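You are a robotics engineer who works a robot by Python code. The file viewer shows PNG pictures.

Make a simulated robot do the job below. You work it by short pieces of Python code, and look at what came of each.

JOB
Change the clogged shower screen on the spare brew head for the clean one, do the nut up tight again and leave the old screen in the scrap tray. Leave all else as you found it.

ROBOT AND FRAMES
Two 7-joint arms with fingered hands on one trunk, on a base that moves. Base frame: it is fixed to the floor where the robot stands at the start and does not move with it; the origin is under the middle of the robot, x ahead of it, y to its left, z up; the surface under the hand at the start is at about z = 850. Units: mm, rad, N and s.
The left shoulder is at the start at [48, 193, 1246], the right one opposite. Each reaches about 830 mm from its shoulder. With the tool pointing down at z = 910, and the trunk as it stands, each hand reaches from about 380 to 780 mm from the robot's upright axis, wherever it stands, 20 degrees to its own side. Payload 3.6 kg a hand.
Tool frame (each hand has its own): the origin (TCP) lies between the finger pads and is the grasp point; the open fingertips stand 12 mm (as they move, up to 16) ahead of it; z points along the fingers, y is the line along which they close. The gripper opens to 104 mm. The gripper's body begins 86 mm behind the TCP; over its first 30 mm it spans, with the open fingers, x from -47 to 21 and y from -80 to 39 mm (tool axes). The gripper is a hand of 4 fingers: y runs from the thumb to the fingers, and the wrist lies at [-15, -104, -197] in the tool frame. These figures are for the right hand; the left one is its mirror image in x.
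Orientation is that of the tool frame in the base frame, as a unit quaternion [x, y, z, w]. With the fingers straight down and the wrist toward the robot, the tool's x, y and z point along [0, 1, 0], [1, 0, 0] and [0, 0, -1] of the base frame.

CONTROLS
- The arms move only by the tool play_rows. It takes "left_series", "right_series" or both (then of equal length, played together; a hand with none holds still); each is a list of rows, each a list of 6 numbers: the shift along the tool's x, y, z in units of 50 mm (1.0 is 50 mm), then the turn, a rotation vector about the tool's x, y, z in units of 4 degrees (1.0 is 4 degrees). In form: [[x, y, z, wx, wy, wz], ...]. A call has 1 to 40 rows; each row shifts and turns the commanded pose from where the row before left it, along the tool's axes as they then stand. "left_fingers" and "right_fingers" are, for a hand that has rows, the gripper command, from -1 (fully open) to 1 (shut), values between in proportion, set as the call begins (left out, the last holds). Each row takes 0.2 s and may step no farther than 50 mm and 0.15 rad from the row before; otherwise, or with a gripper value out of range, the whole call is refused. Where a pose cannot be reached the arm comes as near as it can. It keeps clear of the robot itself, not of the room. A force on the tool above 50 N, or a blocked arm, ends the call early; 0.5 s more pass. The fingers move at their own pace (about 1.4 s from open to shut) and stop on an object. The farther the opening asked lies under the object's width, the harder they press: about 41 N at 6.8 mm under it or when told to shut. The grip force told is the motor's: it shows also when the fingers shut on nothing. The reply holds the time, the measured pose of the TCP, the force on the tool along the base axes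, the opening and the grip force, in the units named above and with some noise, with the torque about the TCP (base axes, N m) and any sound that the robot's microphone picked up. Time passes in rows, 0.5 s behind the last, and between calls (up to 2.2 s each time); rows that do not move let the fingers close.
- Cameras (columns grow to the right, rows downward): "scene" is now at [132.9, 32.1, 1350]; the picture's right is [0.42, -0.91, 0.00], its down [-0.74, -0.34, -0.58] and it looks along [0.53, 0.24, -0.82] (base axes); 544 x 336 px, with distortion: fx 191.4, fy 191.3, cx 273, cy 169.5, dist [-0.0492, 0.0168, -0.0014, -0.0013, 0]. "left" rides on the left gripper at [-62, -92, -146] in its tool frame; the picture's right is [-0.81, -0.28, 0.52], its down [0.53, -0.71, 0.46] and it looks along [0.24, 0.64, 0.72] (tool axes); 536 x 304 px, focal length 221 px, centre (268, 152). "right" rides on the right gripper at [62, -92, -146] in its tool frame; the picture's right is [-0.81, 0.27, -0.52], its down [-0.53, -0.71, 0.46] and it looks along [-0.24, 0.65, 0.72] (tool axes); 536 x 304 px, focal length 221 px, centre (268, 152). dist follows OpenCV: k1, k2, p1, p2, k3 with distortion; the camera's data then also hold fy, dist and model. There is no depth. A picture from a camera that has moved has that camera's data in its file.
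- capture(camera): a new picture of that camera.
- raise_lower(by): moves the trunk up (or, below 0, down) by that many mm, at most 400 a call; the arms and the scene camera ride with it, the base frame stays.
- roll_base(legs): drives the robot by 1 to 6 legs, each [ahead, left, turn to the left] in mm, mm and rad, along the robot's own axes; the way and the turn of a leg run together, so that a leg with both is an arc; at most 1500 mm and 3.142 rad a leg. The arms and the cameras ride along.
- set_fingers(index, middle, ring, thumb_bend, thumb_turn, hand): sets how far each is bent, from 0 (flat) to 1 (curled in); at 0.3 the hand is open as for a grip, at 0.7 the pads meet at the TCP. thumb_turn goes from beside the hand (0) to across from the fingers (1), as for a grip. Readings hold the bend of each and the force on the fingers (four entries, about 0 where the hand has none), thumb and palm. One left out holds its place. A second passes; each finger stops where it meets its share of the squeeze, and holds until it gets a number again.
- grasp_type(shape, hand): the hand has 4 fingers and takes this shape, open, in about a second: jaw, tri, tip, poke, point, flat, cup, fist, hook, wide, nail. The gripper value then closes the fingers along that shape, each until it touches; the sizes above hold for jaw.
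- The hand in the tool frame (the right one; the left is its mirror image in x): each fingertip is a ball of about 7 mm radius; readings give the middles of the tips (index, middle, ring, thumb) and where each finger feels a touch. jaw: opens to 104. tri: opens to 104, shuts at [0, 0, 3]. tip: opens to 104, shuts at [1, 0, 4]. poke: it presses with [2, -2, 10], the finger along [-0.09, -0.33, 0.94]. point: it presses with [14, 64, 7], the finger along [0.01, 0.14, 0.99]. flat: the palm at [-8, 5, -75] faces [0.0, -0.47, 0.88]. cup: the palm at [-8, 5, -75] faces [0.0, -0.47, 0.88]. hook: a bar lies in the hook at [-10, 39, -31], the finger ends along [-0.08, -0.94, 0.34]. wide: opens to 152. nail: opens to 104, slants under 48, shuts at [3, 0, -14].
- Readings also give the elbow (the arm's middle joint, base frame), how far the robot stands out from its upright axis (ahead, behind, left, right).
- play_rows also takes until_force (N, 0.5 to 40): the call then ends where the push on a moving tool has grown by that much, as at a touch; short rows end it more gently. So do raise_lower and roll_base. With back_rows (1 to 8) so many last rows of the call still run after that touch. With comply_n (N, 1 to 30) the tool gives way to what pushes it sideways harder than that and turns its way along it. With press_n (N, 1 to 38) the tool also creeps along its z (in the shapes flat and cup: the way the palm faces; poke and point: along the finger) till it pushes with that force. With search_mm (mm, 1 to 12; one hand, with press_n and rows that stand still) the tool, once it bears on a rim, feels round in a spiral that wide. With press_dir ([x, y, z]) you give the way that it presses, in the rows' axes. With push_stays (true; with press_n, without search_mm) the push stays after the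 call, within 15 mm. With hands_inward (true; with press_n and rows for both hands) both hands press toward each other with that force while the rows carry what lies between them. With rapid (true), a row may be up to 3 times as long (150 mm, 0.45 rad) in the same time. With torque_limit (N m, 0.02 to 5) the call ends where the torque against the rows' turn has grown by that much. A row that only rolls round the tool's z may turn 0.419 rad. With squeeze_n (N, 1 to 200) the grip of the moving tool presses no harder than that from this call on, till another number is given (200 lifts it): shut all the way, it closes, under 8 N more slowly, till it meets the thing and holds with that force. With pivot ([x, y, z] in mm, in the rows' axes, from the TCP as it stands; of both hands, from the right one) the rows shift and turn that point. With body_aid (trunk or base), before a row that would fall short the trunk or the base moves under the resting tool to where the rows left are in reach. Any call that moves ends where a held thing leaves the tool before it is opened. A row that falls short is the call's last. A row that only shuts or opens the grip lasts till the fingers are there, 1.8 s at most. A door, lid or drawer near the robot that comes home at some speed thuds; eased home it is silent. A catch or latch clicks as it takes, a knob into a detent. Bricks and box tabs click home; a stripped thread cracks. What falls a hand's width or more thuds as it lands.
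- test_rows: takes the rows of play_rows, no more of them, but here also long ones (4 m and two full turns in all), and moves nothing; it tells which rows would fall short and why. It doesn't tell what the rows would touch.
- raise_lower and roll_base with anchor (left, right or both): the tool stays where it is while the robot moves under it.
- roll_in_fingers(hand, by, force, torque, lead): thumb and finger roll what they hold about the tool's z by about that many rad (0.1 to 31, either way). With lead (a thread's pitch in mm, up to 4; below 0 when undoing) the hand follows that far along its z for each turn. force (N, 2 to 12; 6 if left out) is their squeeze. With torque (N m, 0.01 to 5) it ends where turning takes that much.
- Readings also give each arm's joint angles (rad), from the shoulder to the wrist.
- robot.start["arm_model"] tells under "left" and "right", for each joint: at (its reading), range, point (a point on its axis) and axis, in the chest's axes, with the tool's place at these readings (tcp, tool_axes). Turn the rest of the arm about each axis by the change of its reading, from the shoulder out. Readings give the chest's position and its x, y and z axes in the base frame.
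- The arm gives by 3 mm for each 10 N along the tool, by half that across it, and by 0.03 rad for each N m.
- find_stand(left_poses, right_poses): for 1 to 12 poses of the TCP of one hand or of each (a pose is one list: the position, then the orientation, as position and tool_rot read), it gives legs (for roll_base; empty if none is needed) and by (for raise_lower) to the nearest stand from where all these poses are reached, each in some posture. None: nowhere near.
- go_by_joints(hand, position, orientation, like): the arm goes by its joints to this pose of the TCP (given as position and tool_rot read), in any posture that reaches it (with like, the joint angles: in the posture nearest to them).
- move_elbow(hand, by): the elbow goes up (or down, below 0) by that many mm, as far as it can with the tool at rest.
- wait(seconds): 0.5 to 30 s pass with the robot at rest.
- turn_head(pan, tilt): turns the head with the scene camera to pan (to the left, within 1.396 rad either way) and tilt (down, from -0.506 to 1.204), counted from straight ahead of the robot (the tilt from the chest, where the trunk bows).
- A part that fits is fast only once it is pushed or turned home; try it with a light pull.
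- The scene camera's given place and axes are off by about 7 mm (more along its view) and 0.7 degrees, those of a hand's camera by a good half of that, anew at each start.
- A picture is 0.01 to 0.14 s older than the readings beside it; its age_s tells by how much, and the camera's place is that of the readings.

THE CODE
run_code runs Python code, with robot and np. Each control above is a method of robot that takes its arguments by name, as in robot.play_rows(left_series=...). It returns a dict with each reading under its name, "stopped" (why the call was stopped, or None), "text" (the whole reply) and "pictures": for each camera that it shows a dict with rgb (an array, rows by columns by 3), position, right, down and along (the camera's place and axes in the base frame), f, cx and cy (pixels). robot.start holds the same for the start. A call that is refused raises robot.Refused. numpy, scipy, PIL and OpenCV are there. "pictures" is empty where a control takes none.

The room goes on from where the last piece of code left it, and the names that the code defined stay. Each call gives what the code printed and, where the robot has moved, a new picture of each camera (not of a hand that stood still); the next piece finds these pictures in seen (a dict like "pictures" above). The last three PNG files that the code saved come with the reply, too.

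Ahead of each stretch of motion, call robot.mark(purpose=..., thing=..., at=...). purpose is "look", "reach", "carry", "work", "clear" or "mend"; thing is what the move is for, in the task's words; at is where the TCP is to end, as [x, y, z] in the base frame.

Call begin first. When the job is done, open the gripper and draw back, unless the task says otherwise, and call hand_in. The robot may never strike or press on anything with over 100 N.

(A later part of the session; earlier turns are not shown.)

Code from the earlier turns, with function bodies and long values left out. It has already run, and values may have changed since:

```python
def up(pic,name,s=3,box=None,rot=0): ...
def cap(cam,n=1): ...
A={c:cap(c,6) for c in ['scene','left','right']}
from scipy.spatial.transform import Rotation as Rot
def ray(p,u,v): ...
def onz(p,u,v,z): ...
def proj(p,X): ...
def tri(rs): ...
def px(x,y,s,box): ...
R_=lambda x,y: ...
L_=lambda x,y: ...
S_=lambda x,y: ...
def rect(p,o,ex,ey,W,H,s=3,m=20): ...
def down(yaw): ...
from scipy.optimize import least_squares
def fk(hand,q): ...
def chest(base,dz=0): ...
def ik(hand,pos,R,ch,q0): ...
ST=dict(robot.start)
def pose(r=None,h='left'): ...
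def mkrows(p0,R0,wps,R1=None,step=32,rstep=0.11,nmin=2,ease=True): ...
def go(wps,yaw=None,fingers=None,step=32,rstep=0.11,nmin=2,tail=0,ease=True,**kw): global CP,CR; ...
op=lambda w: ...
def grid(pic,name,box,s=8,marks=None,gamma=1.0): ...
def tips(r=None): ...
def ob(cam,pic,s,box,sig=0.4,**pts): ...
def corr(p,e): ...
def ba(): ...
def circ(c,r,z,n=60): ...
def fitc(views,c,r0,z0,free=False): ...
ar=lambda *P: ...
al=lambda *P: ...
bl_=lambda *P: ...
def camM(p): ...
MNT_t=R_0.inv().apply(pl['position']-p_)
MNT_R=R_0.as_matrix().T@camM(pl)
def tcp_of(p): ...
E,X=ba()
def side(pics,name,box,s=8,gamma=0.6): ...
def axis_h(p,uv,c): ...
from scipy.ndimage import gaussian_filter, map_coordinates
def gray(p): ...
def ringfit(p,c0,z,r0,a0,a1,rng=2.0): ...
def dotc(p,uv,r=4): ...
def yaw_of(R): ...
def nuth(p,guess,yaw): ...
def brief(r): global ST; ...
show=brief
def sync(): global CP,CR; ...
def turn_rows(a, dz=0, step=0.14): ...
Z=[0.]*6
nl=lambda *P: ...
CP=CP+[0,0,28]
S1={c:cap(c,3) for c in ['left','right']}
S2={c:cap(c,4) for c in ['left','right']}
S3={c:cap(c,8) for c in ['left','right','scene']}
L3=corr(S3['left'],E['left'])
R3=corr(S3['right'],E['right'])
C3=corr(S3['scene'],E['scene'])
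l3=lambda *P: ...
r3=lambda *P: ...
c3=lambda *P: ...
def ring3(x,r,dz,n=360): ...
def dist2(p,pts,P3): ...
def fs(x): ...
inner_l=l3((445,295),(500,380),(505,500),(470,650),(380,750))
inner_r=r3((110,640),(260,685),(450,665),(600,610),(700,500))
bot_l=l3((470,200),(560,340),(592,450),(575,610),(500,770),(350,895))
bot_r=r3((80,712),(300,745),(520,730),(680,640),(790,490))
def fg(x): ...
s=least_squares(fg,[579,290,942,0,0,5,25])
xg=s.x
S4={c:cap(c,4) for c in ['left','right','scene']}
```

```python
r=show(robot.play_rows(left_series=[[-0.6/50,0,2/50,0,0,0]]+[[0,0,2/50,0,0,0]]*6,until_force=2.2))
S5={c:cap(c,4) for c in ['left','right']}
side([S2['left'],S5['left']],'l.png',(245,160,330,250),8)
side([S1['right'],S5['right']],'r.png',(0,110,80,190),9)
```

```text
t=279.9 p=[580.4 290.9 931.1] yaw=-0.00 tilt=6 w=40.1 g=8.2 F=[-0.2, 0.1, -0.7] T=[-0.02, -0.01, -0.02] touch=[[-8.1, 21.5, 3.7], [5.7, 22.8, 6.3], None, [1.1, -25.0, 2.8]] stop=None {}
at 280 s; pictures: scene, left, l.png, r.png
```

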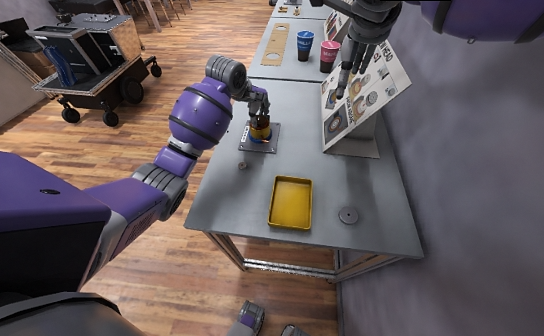

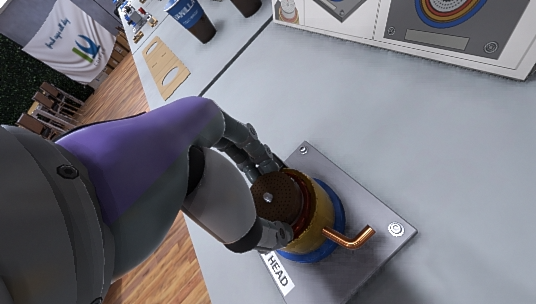

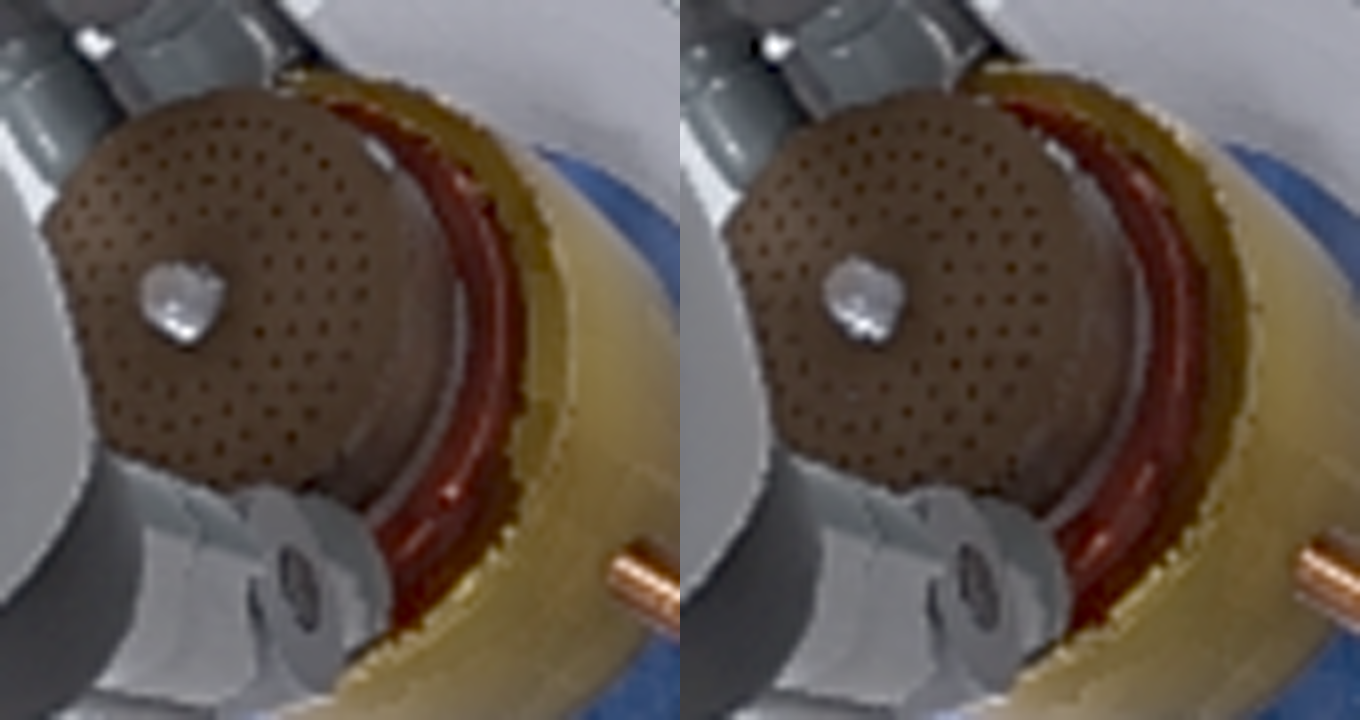

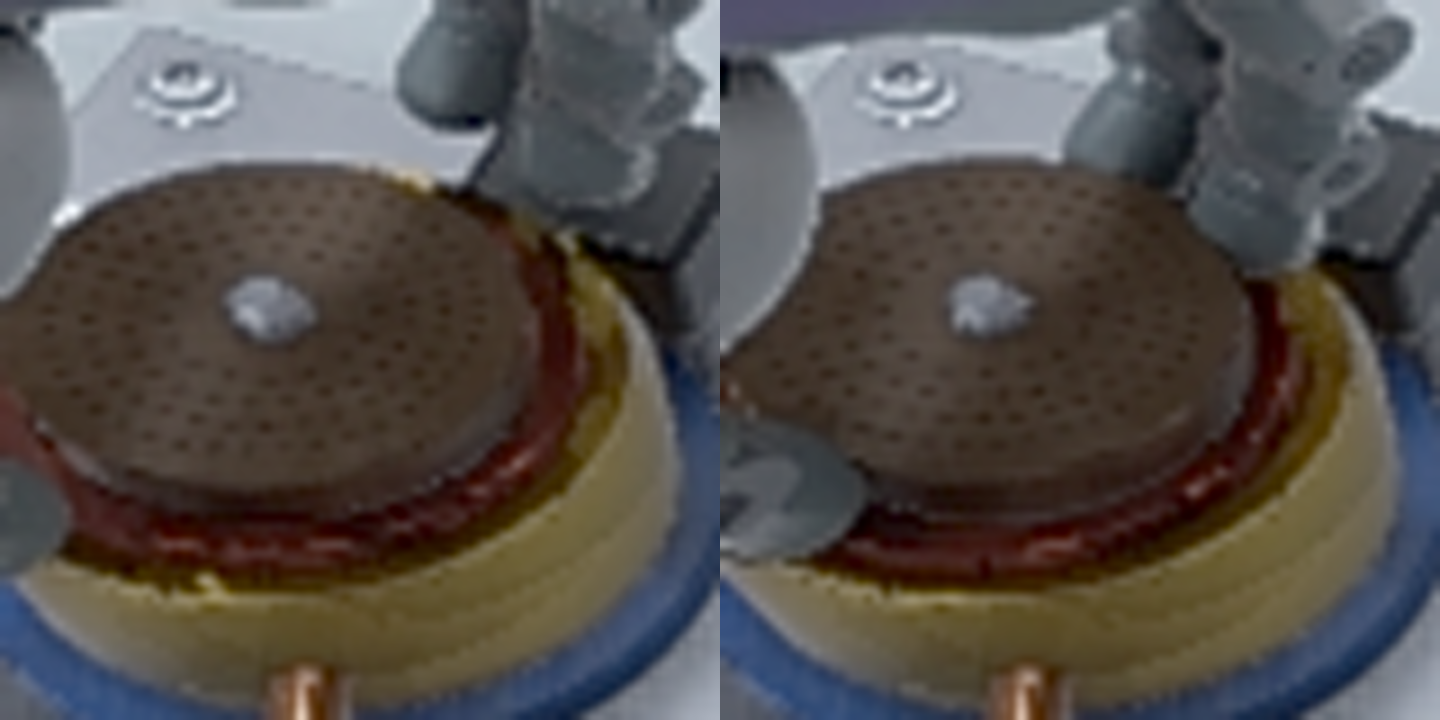

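```python
robot.mark(purpose='mend',thing='clogged shower screen',at=[580.2,290.6,933])
r=show(robot.play_rows(left_series=[Z]*2+[[0,0,-1.3/50,0,0,0]]*2,left_fingers=op(58)))
print(r['left_fingertips'])
S6={c:cap(c,4) for c in ['left','right']}
side([S1['left'],S5['left'],S6['left']],'l.png',(235,150,330,260),5)
side([S1['right'],S6['right']],'r.png',(0,110,80,190),9)
print([p['left']['position'] for p in (S1,S2,S5,S6)])
```

```text
t=281.9 p=[580.5 290.5 935. ] yaw=-0.00 tilt=6 w=57.9 g=0.0 F=[0.3, -0.8, -0.2] T=[-0.03, -0.02, -0.01] touch=None stop=None {}
[[-9.4, 37.1, 4.1], [8.4, 35.7, 4.4], [25.3, -7.3, -55.3], [0.6, -36.6, 3.1]]
[array([ 489. ,  228.1, 1083. ]), array([ 490.4,  227. , 1079.1]), array([ 489.9,  227.4, 1078.6]), array([ 490. ,  226.8, 1080.8])]
at 282 s; pictures: scene, left, l.png, r.png
```

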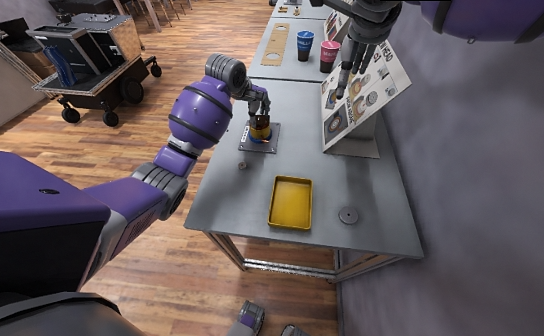

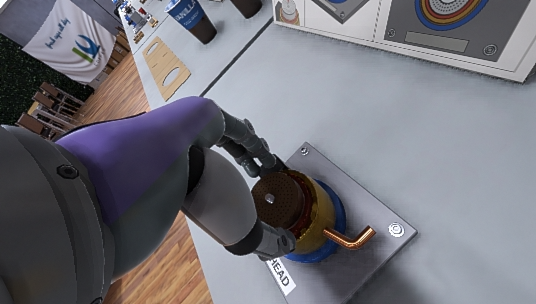

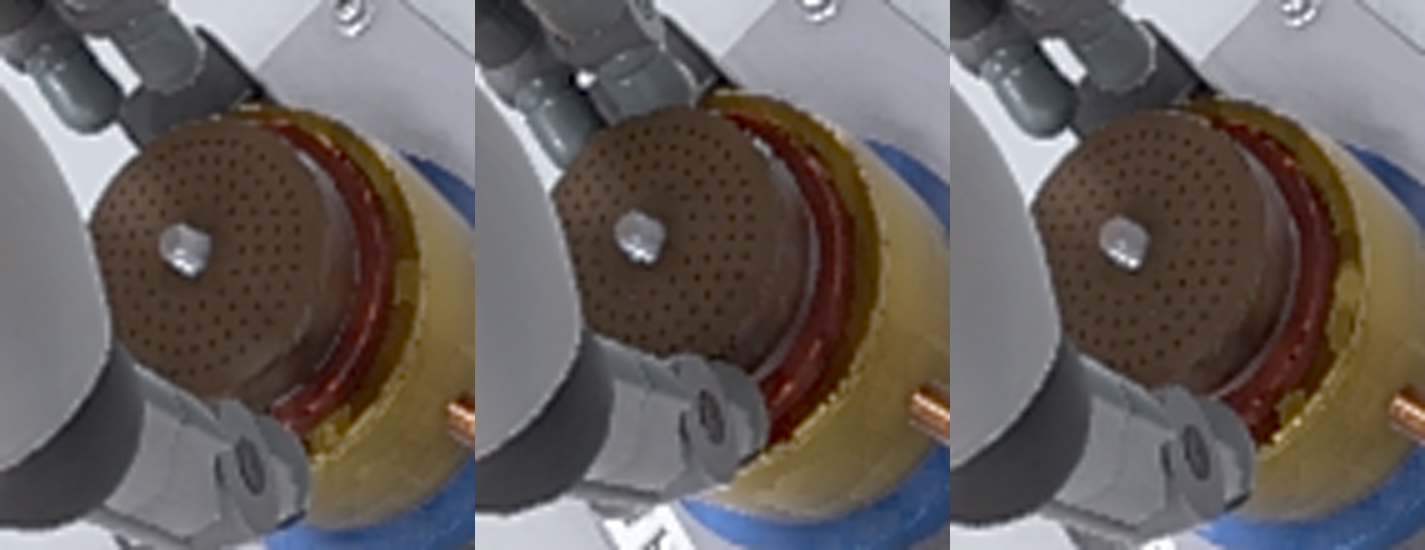

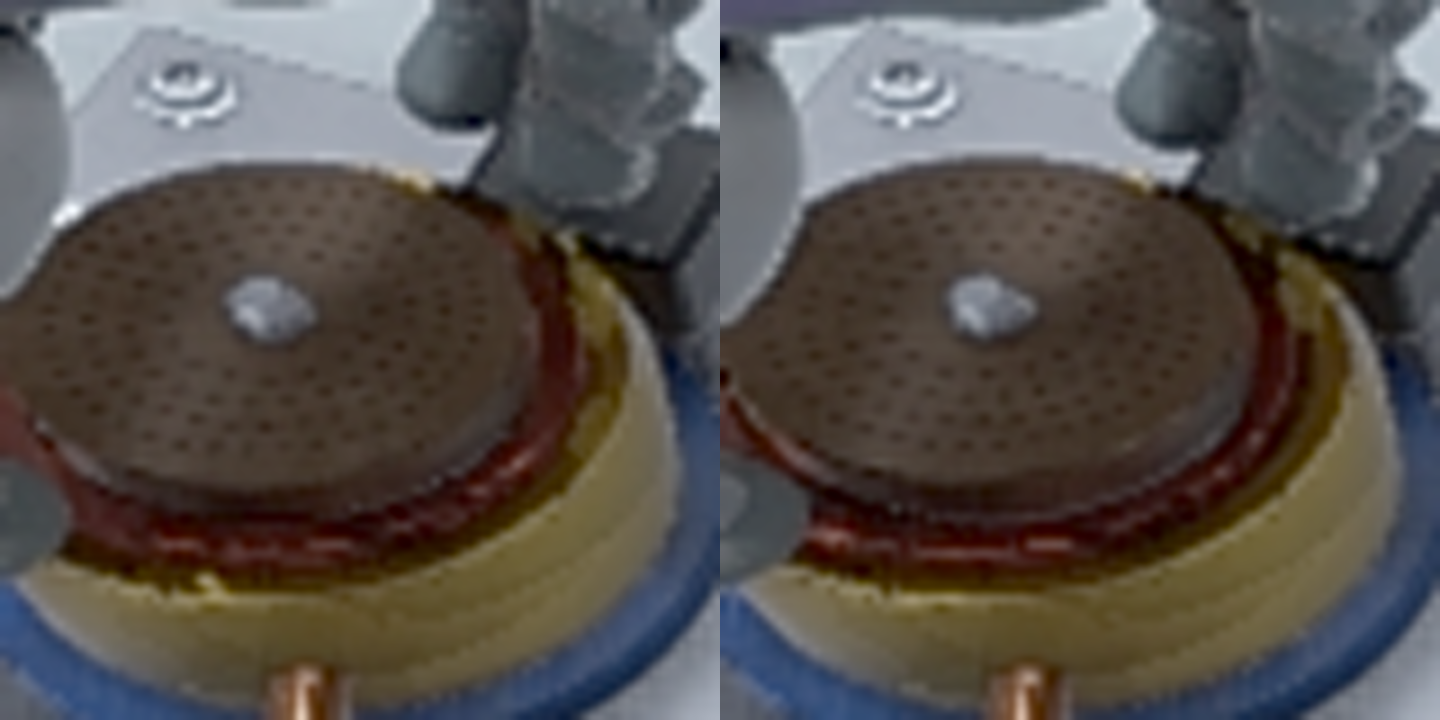

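```python
r=show(robot.play_rows(left_series=[Z]*4,left_fingers=1.0,squeeze_n=7))
print(r['left_fingertips'],r['left_finger forces'])
S7={c:cap(c,4) for c in ['left','right']}; ST_S7=dict(ST)
t=r['left_touch']
if t[0] and t[1] and t[3] and r['left_width']>36:
    robot.mark(purpose='carry',thing='clogged shower screen',at=[368,84,866])
    r=show(robot.play_rows(left_series=[[0,0,-d/50,0,0,0] for d in (2,3,3,4)],until_force=6))
S8={c:cap(c,4) for c in ['left','right','scene']}
side([S5['left'],S7['left'],S8['left']],'l.png',(235,150,330,260),5)
side([S7['right'],S8['right']],'r.png',(0,110,80,190),9)
grid(S8['scene'],'s.png',(240,95,285,150),14,None,0.6)
```

```text
t=283.6 p=[580.5 290.5 935.4] yaw=-0.00 tilt=6 w=39.8 g=6.9 F=[0.0, 0.26, 0.41] T=[0.02, 0.0, 0.01] touch=[[-8.3, 21.0, 3.9], [7.3, 21.2, 3.2], None, [0.3, -25.9, 4.6]] stop=None {}
[[-9.3, 24.9, 4.1], [8.4, 25.9, 3.9], [25.4, -7.7, -60.4], [0.0, -31.4, 3.5]] [3.2, 3.9, 0.0, 0.0, 6.8, 0.0]
t=284.9 p=[581.1 290.4 945.7] yaw=0.00 tilt=8 w=32.6 g=6.1 F=[0.5, 0.9, -0.1] T=[0.01, -0.01, 0.0] touch=[None, [5.1, 20.6, 12.9], None, [5.6, -25.5, 10.9]] stop=None {}
at 285 s; pictures: scene, left, l.png, r.png, s.png
```

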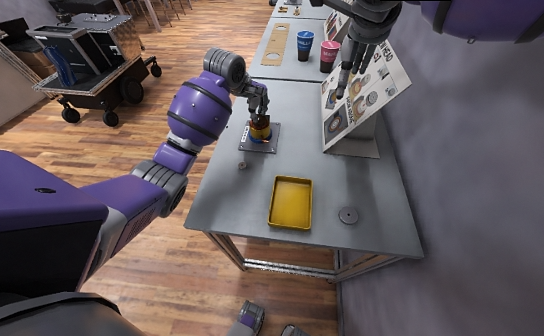

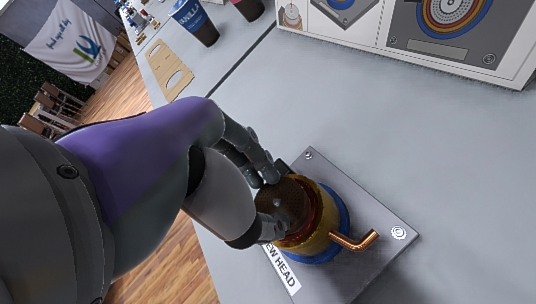

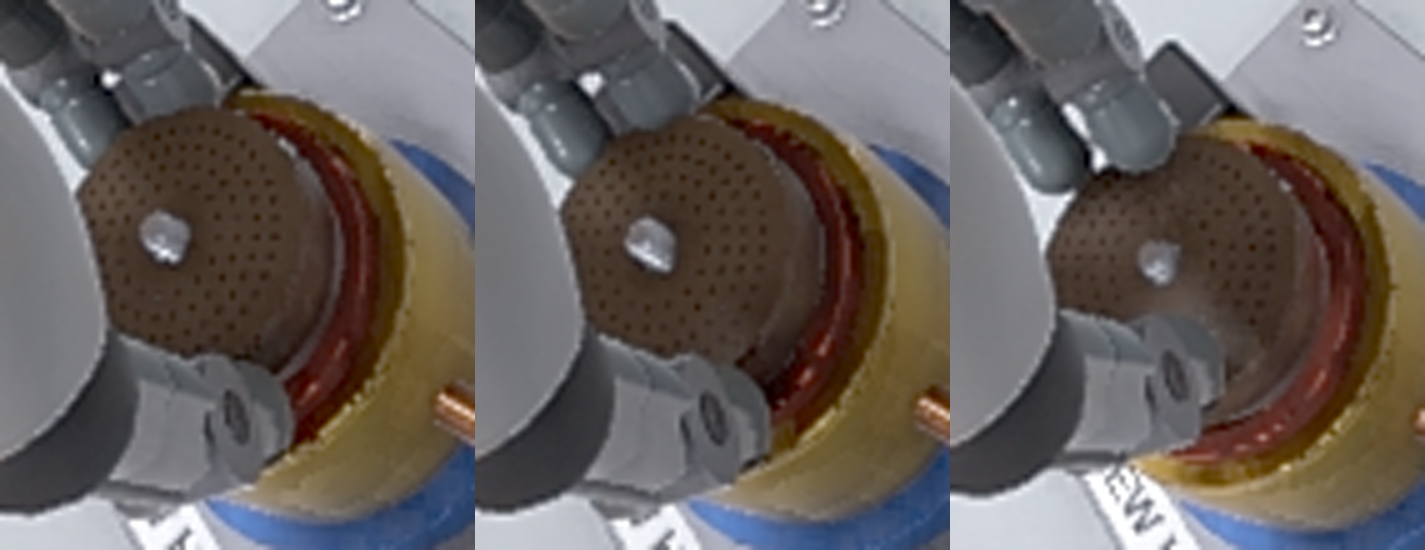

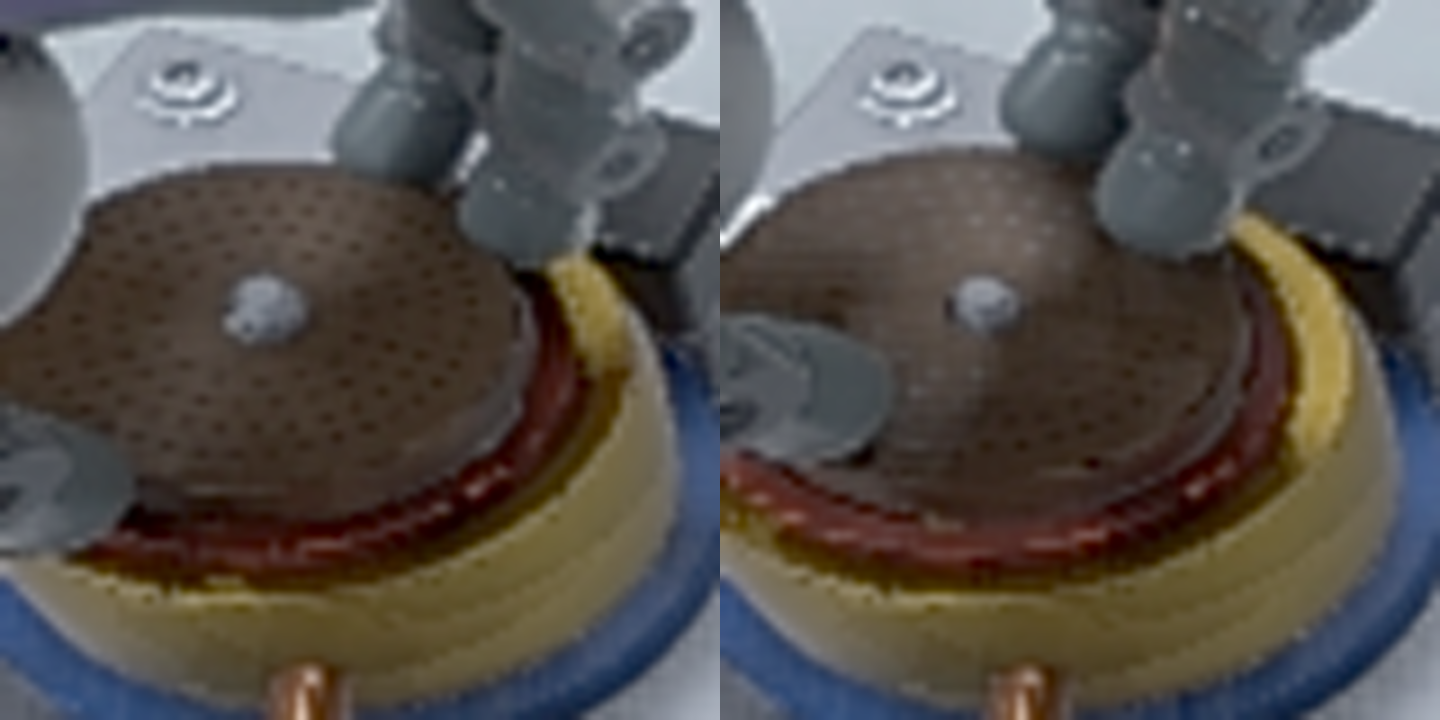

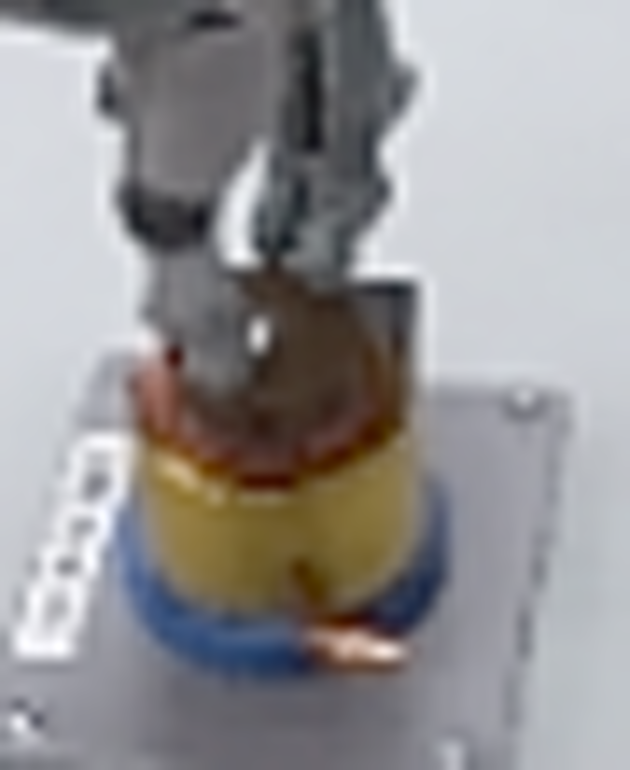

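```python
print(ST['left_fingertips'],ST['left_finger forces'])
robot.mark(purpose='mend',thing='clogged shower screen',at=[580,290.5,932])
r=show(robot.play_rows(left_series=[[0,0,1.5/50,0,0,0]]*2,until_force=2))
dz=13.9-(945.7-r['left_position'][2] if r['stopped'] else 3)
r=show(robot.play_rows(left_series=[Z]*3+[[0,-0.25/50,dz/4/50,0,0,0]]*4,left_fingers=op(58)))
print(r['left_fingertips'])
S9={c:cap(c,4) for c in ['left','right']}
side([S5['left'],S6['left'],S9['left']],'l.png',(235,150,330,260),5)
side([S6['right'],S9['right']],'r.png',(0,110,80,190),9)
def shift(p,q,uv,r=6):
    a=gray(p).astype(np.float32); b=gray(q).astype(np.float32); u,v=int(uv[0]),int(uv[1])
    U,V=np.meshgrid(np.arange(u-r,u+r+1),np.arange(v-r,v+r+1)); t=a[V,U]; t=(t-t.mean())/t.std()
    def f(x):
        w=map_coordinates(b,[V+x[1],U+x[0]],order=3); return ((w-w.mean())/w.std()-t).ravel()
    best=min((least_squares(f,[dx,dy]) for dx in (-2,0,2) for dy in (-2,0,2)),key=lambda s:s.cost); return best.x
for nm,S in [('S2',S2),('S6',S6),('S7',S7),('S9',S9)]:
    print(nm,shift(S5['left'],S['left'],(268,197)),shift(S5['left'],S['left'],(303,151)),shift(S5['left'],S['left'],(396,229)),S['left']['position']-S5['left']['position'])
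```

```text
[[-7.8, 18.2, 2.5], [8.1, 23.4, 3.5], [24.9, -4.1, -65.9], [0.2, -23.3, 1.8]] [0.0, 4.5, 0.0, 0.0, 2.4, 0.1]
t=285.8 p=[581.4 290.8 943.1] yaw=-0.00 tilt=6 w=31.9 g=7.0 F=[1.0, 0.8, -0.1] T=[0.0, 0.01, 0.0] touch=[None, [4.8, 21.7, 11.9], None, [4.0, -25.6, 10.7]] stop=None {}
t=288.4 p=[578.9 289.2 931.6] yaw=-0.00 tilt=6 w=55.4 g=0.1 F=[0.3, -0.5, 0.2] T=[0.0, -0.02, 0.01] touch=None stop=None {}
[[-8.9, 35.5, 4.2], [9.0, 36.1, 4.1], [24.8, -7.5, -54.9], [-0.1, -37.7, 3.0]]
S2 [-0.57  0.42] [-0.53  0.9 ] [-0.5   1.11] [ 0.5 -0.4  0.5]
S6 [1.83 1.08] [0.74 1.01] [0.19 0.55] [ 0.1 -0.6  2.2]
S7 [2.18 1.23] [0.91 1.15] [0.33 0.59] [ 0.2 -0.6  2.7]
S9 [-0.15 -0.81] [-0.71 -0.32] [-1.09 -1.13] [-0.1 -0.8 -0.8]
at 288 s; pictures: scene, left, l.png, r.png
```

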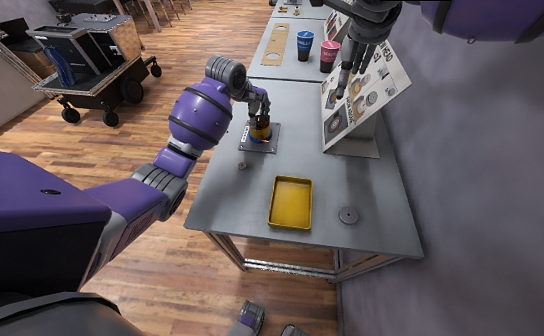

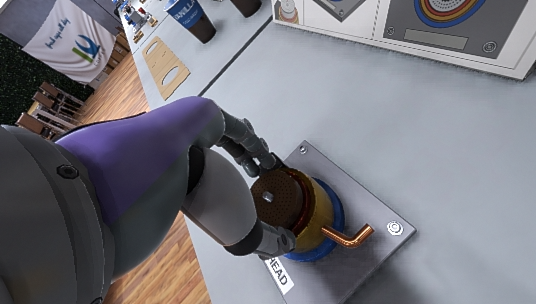

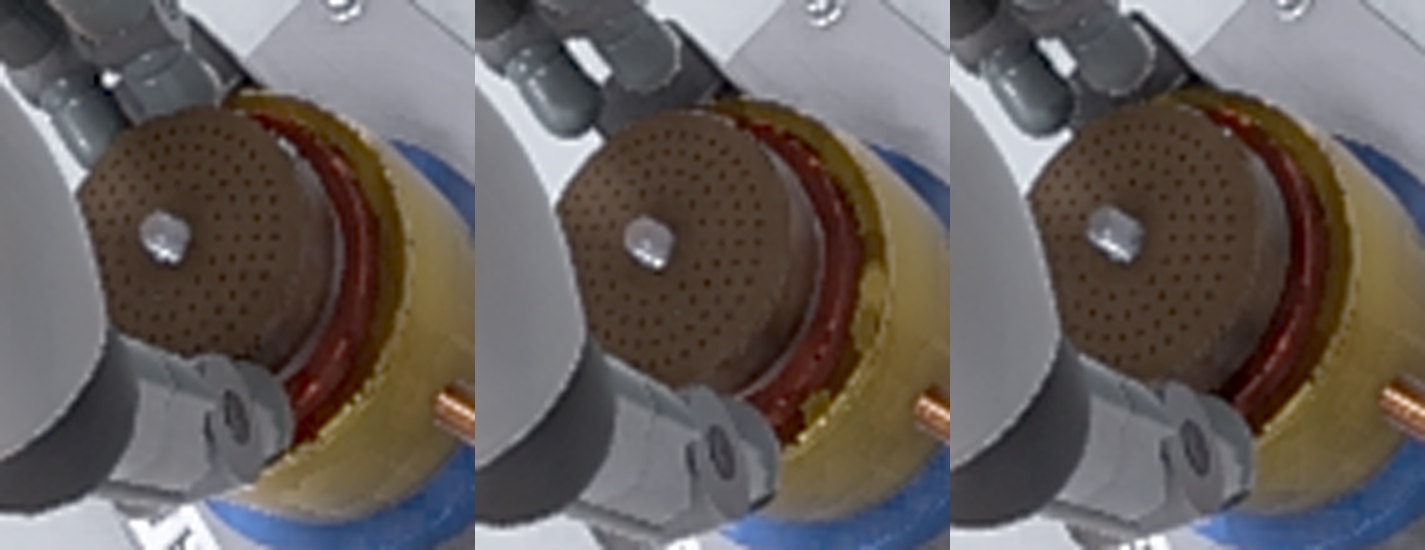

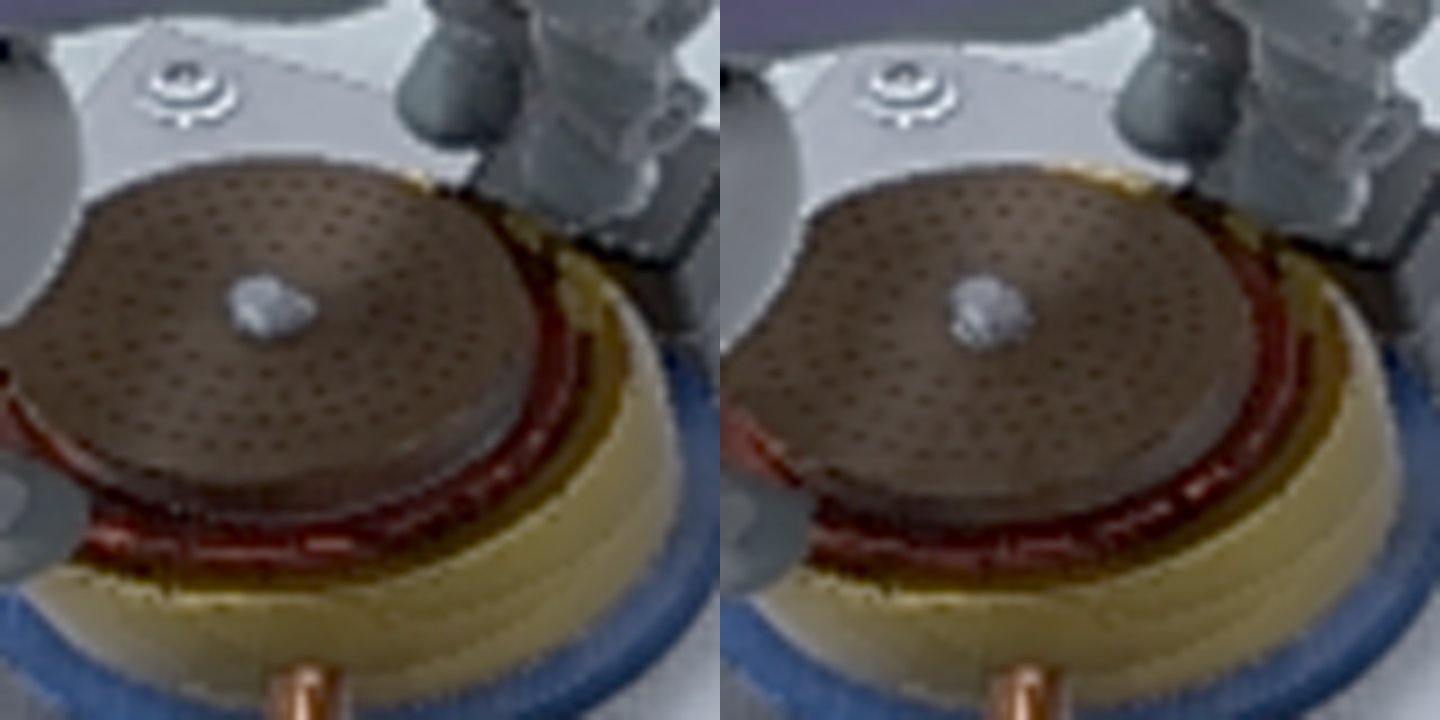

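```python
def reloc(p,q,feats=((268,197,936),(303,151,861),(396,229,860),(369,231,890),(330,256,868))):
    P=corr(p,E['left']); X3=np.array([onz(P,u,v,z) for u,v,z in feats]); sh=np.array([shift(p,q,(u,v)) for u,v,z in feats])
    Q=corr(q,E['left']); uv=np.array([(u,v) for u,v,z in feats])+sh
    def f(x):
        W=dict(P); W['position']=P['position']+x[:3]; M=Rot.from_rotvec(x[3:]/1000).as_matrix()@camM(Q); W['right'],W['down'],W['along']=M.T
        return np.r_[((proj(W,X3)-uv)/0.15).ravel(),x[3:]/2]
    s=least_squares(f,np.zeros(6)); x=s.x
    M=Rot.from_rotvec(x[3:]/1000).as_matrix()@camM(Q)
    tc=lambda pos,M: pos-(M@MNT_R.T)@MNT_t
    return tc(P['position']+x[:3],M)-tc(P['position'],camM(P)),s.cost
for nm,S in [('S2',S2),('S6',S6),('S7',S7),('S9',S9)]: print(nm,reloc(S5['left'],S['left']))
```

```text
S2 (array([ 0.24, -0.34,  0.12]), np.float64(31.519604431953184))
S6 (array([-0.05, -0.12,  3.18]), np.float64(6.785437678902908))
S7 (array([-0.03, -0.05,  3.63]), np.float64(6.280083685348161))
S9 (array([-0.97, -0.21, -0.1 ]), np.float64(29.03159770199115))
at 288 s; pictures: none, as the robot has not moved
```

```python
r=show(robot.play_rows(left_series=[[0,0.5/50,-1.0/50,0,0,0]]+[Z]*5,left_fingers=1.0,squeeze_n=4))
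print(r['left_fingertips'],r['left_finger forces'])
S10={c:cap(c,4) for c in ['left','right']}; ST_S10=dict(ST)
print(reloc(S5['left'],S10['left'],((268,197,936),(303,151,861),(396,229,860),(369,231,890))))
side([S5['left'],S7['left'],S10['left']],'l.png',(235,150,330,260),5)
side([S9['right'],S10['right']],'r.png',(0,110,80,190),9)
```

```text
t=289.9 p=[580.5 288.8 932.1] yaw=-0.00 tilt=6 w=43.4 g=3.7 F=[-0.05, 0.11, -0.19] T=[0.01, 0.02, 0.04] touch=[[-7.1, 23.0, 4.4], [6.2, 22.8, 4.6], None, [0.2, -23.6, 3.1]] stop=None {}
[[-8.8, 28.7, 3.9], [8.6, 27.3, 4.1], [25.6, -7.0, -61.5], [0.1, -31.0, 2.0]] [1.8, 2.1, 0.0, 0.0, 3.8, 0.0]
(array([-0.33,  0.22,  0.65]), np.float64(1.3345453477394371))
at 290 s; pictures: scene, left, l.png, r.png
```

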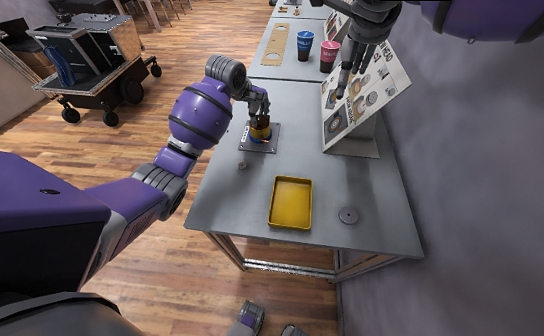

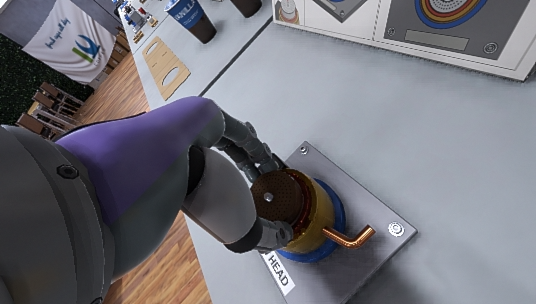

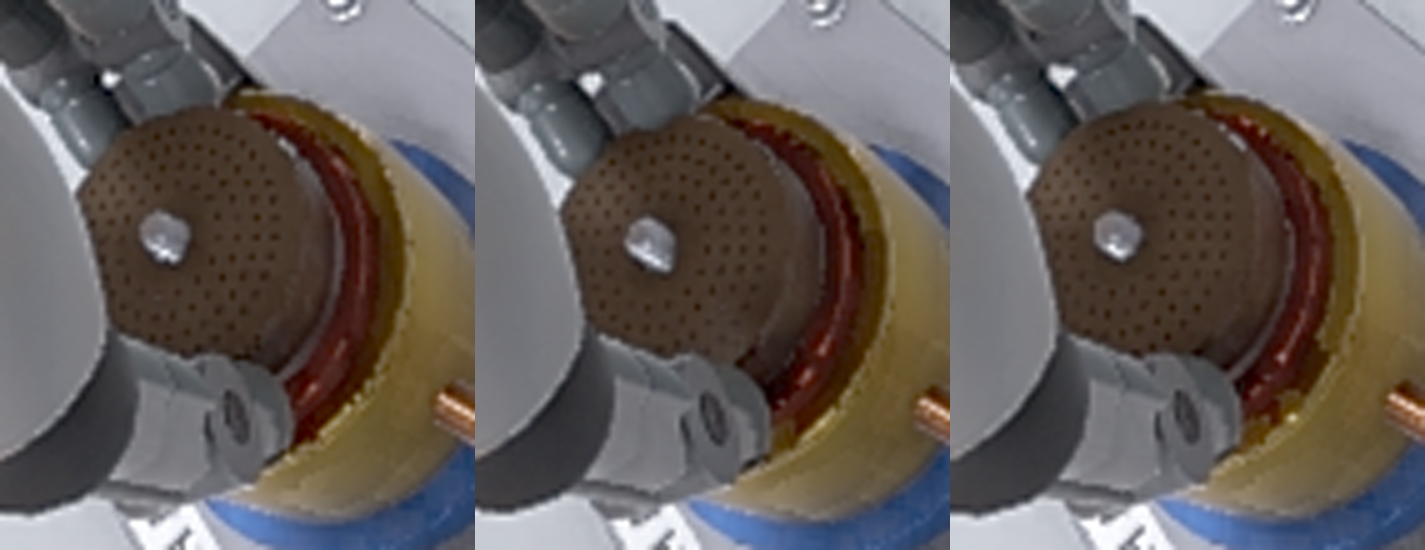

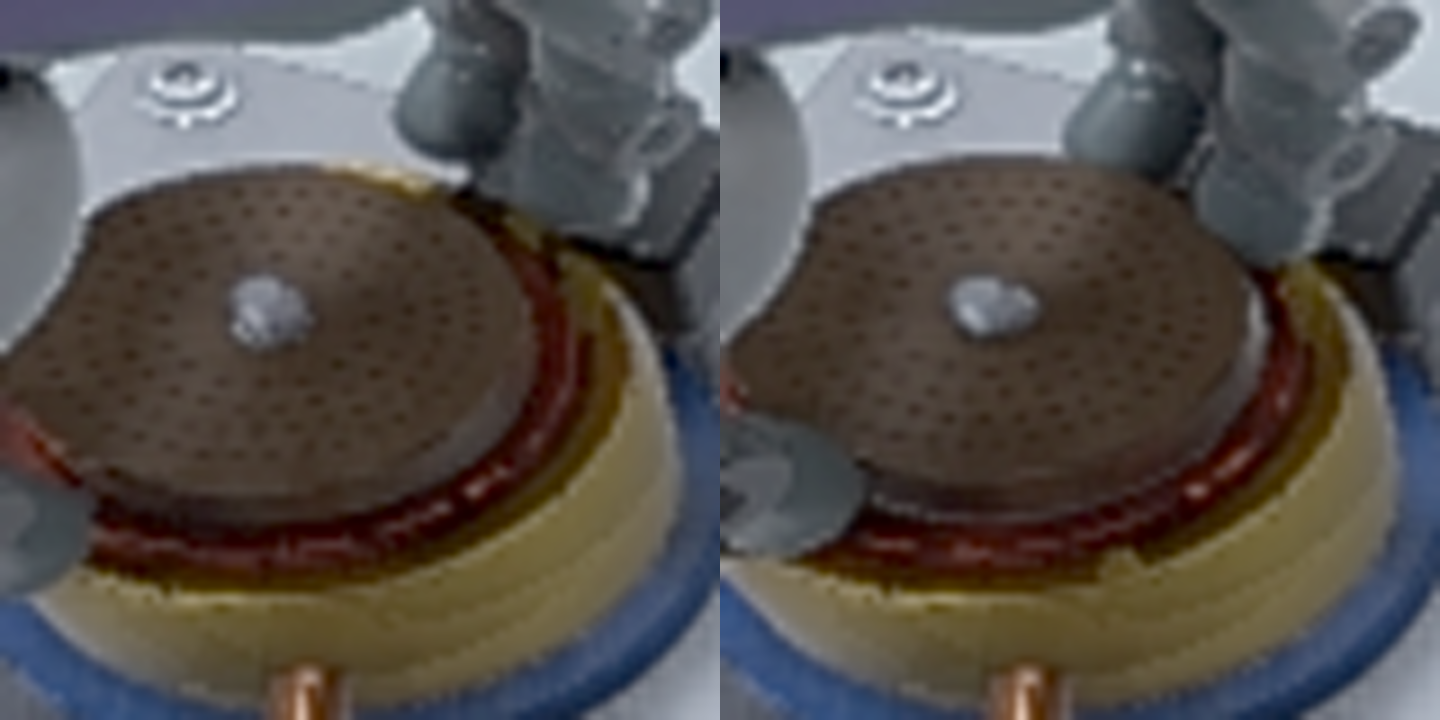

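```python
robot.mark(purpose='carry',thing='clogged shower screen',at=[368,84,866])
r=show(robot.play_rows(left_series=[[0,0,-d/50,0,0,0] for d in (2,3,3,4)],until_force=5))
S11={c:cap(c,4) for c in ['left','right','scene']}
side([S4['left'],S10['left'],S11['left']],'l.png',(235,150,330,260),5)
side([S4['right'],S11['right']],'r.png',(0,110,80,190),9)
side([S4['scene'],S11['scene']],'s.png',(240,95,285,150),14)
```

```text
t=291.1 p=[581.6 290.6 944.8] yaw=-0.00 tilt=6 w=43.4 g=3.8 F=[1.1, -0.6, -0.5] T=[-0.03, 0.0, 0.02] touch=[[-6.9, 23.8, 3.7], [6.2, 22.5, 3.6], None, [-0.8, -23.5, 3.7]] stop=None {}
at 291 s; pictures: scene, left, l.png, r.png, s.png
```

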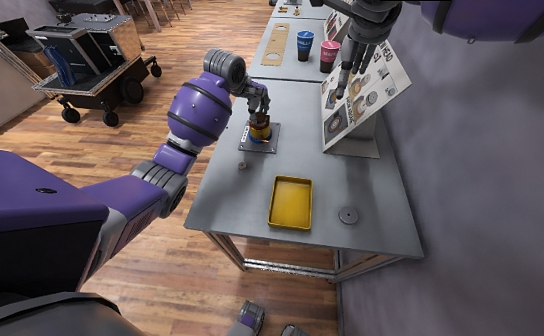

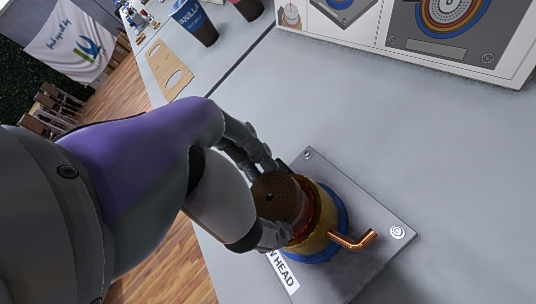

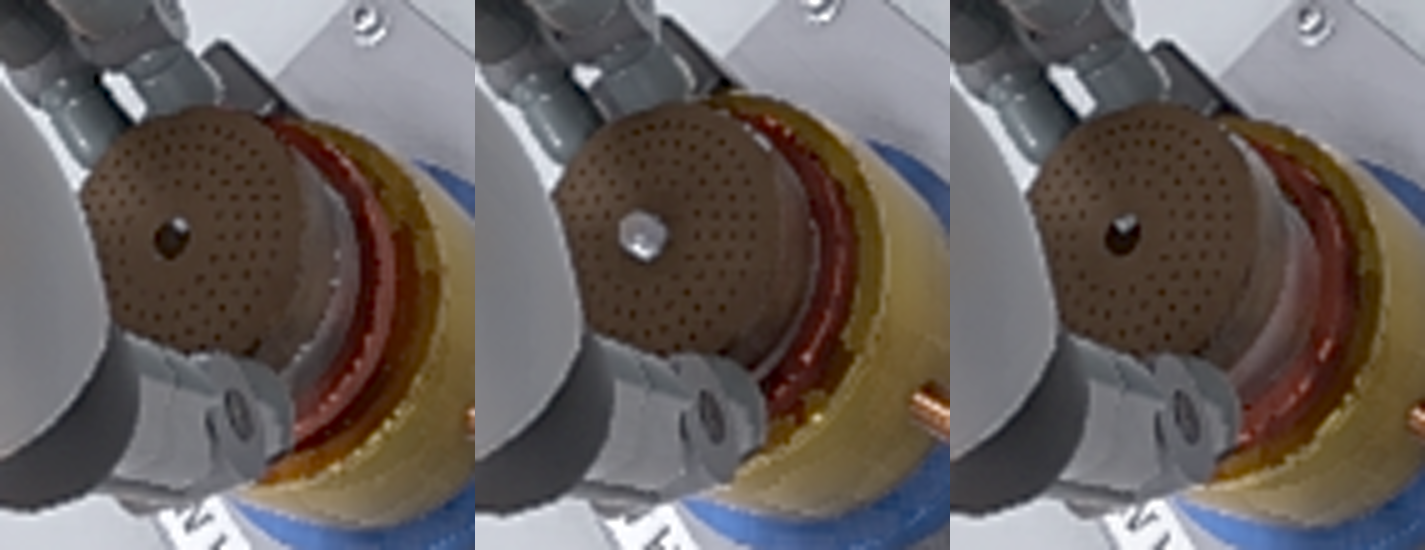

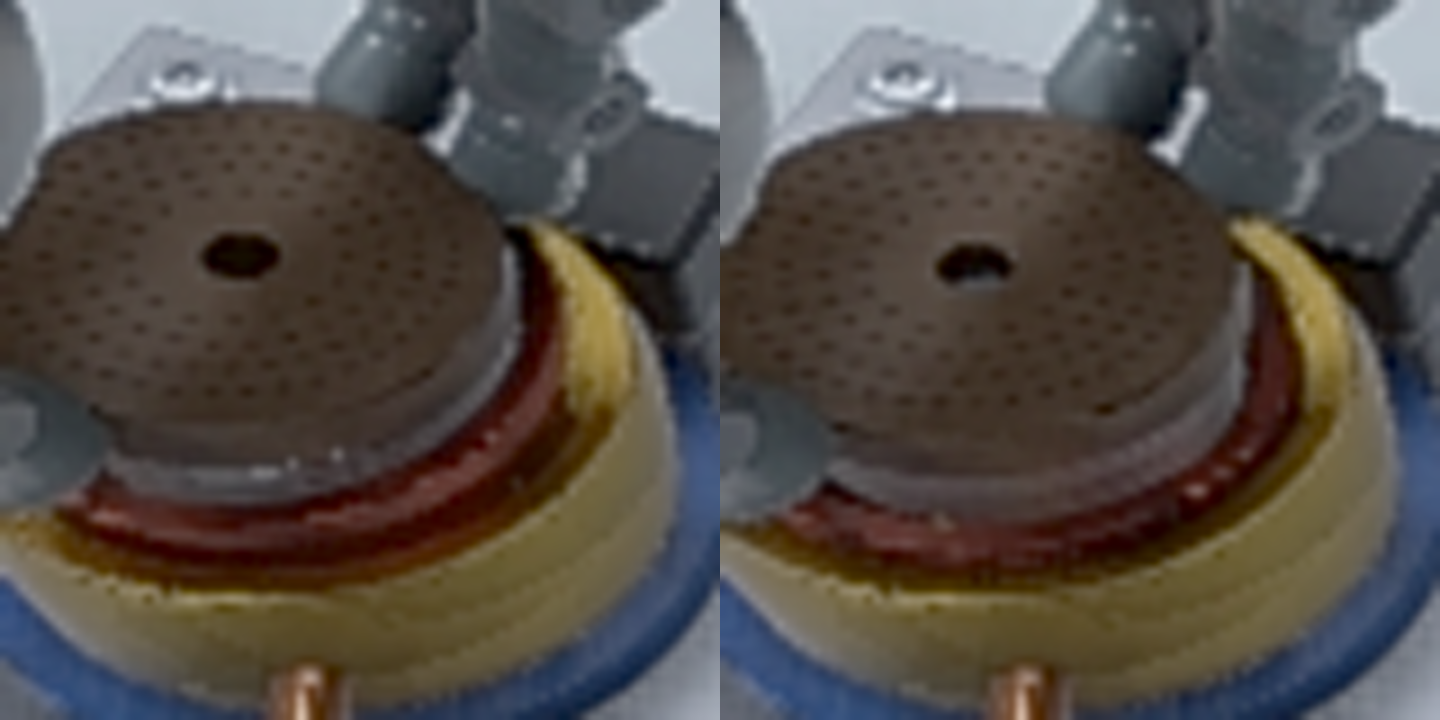

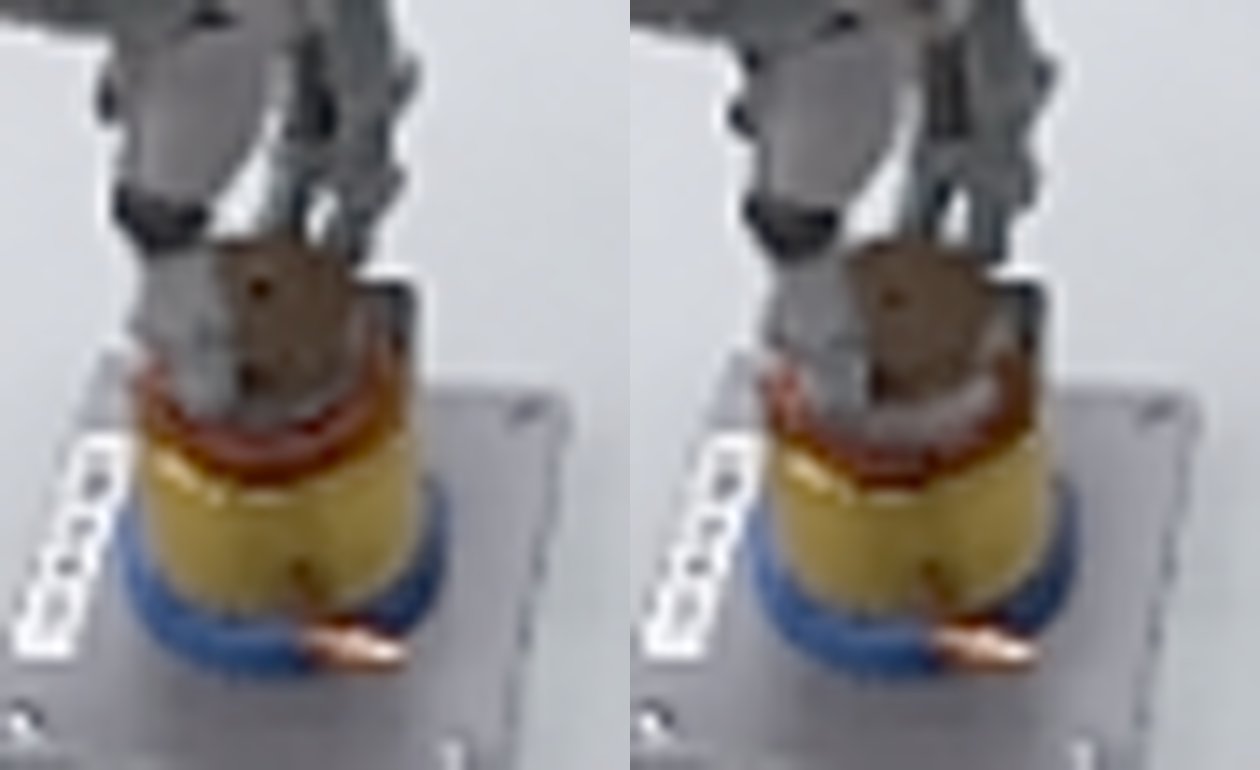

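```python
AS=corr(A['scene'],E['scene'])
tc=np.array([onz(AS,*px(x,y,7,(230,100)),874) for x,y in [(320,528),(580,555),(565,905),(265,868)]]); print(tc,tc.mean(0))
cs=onz(AS,*px(830,803,7,(230,100)),860); print('clean',cs)
HOLD_OLD=dict(ST)
sync(); T0=tc.mean(0)
robot.mark(purpose='carry',thing='clogged shower screen',at=[float(T0[0]),float(T0[1]),866])
r=go([CP+[0,0,18],[555,272,978],[470,195,965],[T0[0]+18,T0[1]+18,920],[T0[0],T0[1],884]],yaw=-0.05,step=34,squeeze_n=6,left_fingers=1.0)
T1={c:cap(c,4) for c in ['left','right','scene']}
up(T1['left'],'l.png',3); grid(T1['right'],'r.png',(0,110,85,190),12,None,0.7)
```

```text
[[430.97 163.37 874.  ]
 [463.09  57.69 874.  ]
 [317.93  16.77 874.  ]
 [286.47 120.85 874.  ]] [374.61  89.67 874.  ]
clean [402.73 -65.37 860.  ]
t=294.1 p=[373.8  87.9 883. ] yaw=-0.05 tilt=7 w=42.4 g=6.3 F=[0.8, 0.3, 0.0] T=[0.0, 0.02, 0.0] touch=[[-6.8, 23.7, 4.6], [5.7, 23.9, 3.6], None, [-0.5, -23.9, 2.5]] stop=None {}
at 294 s; pictures: scene, left, l.png, r.png
```

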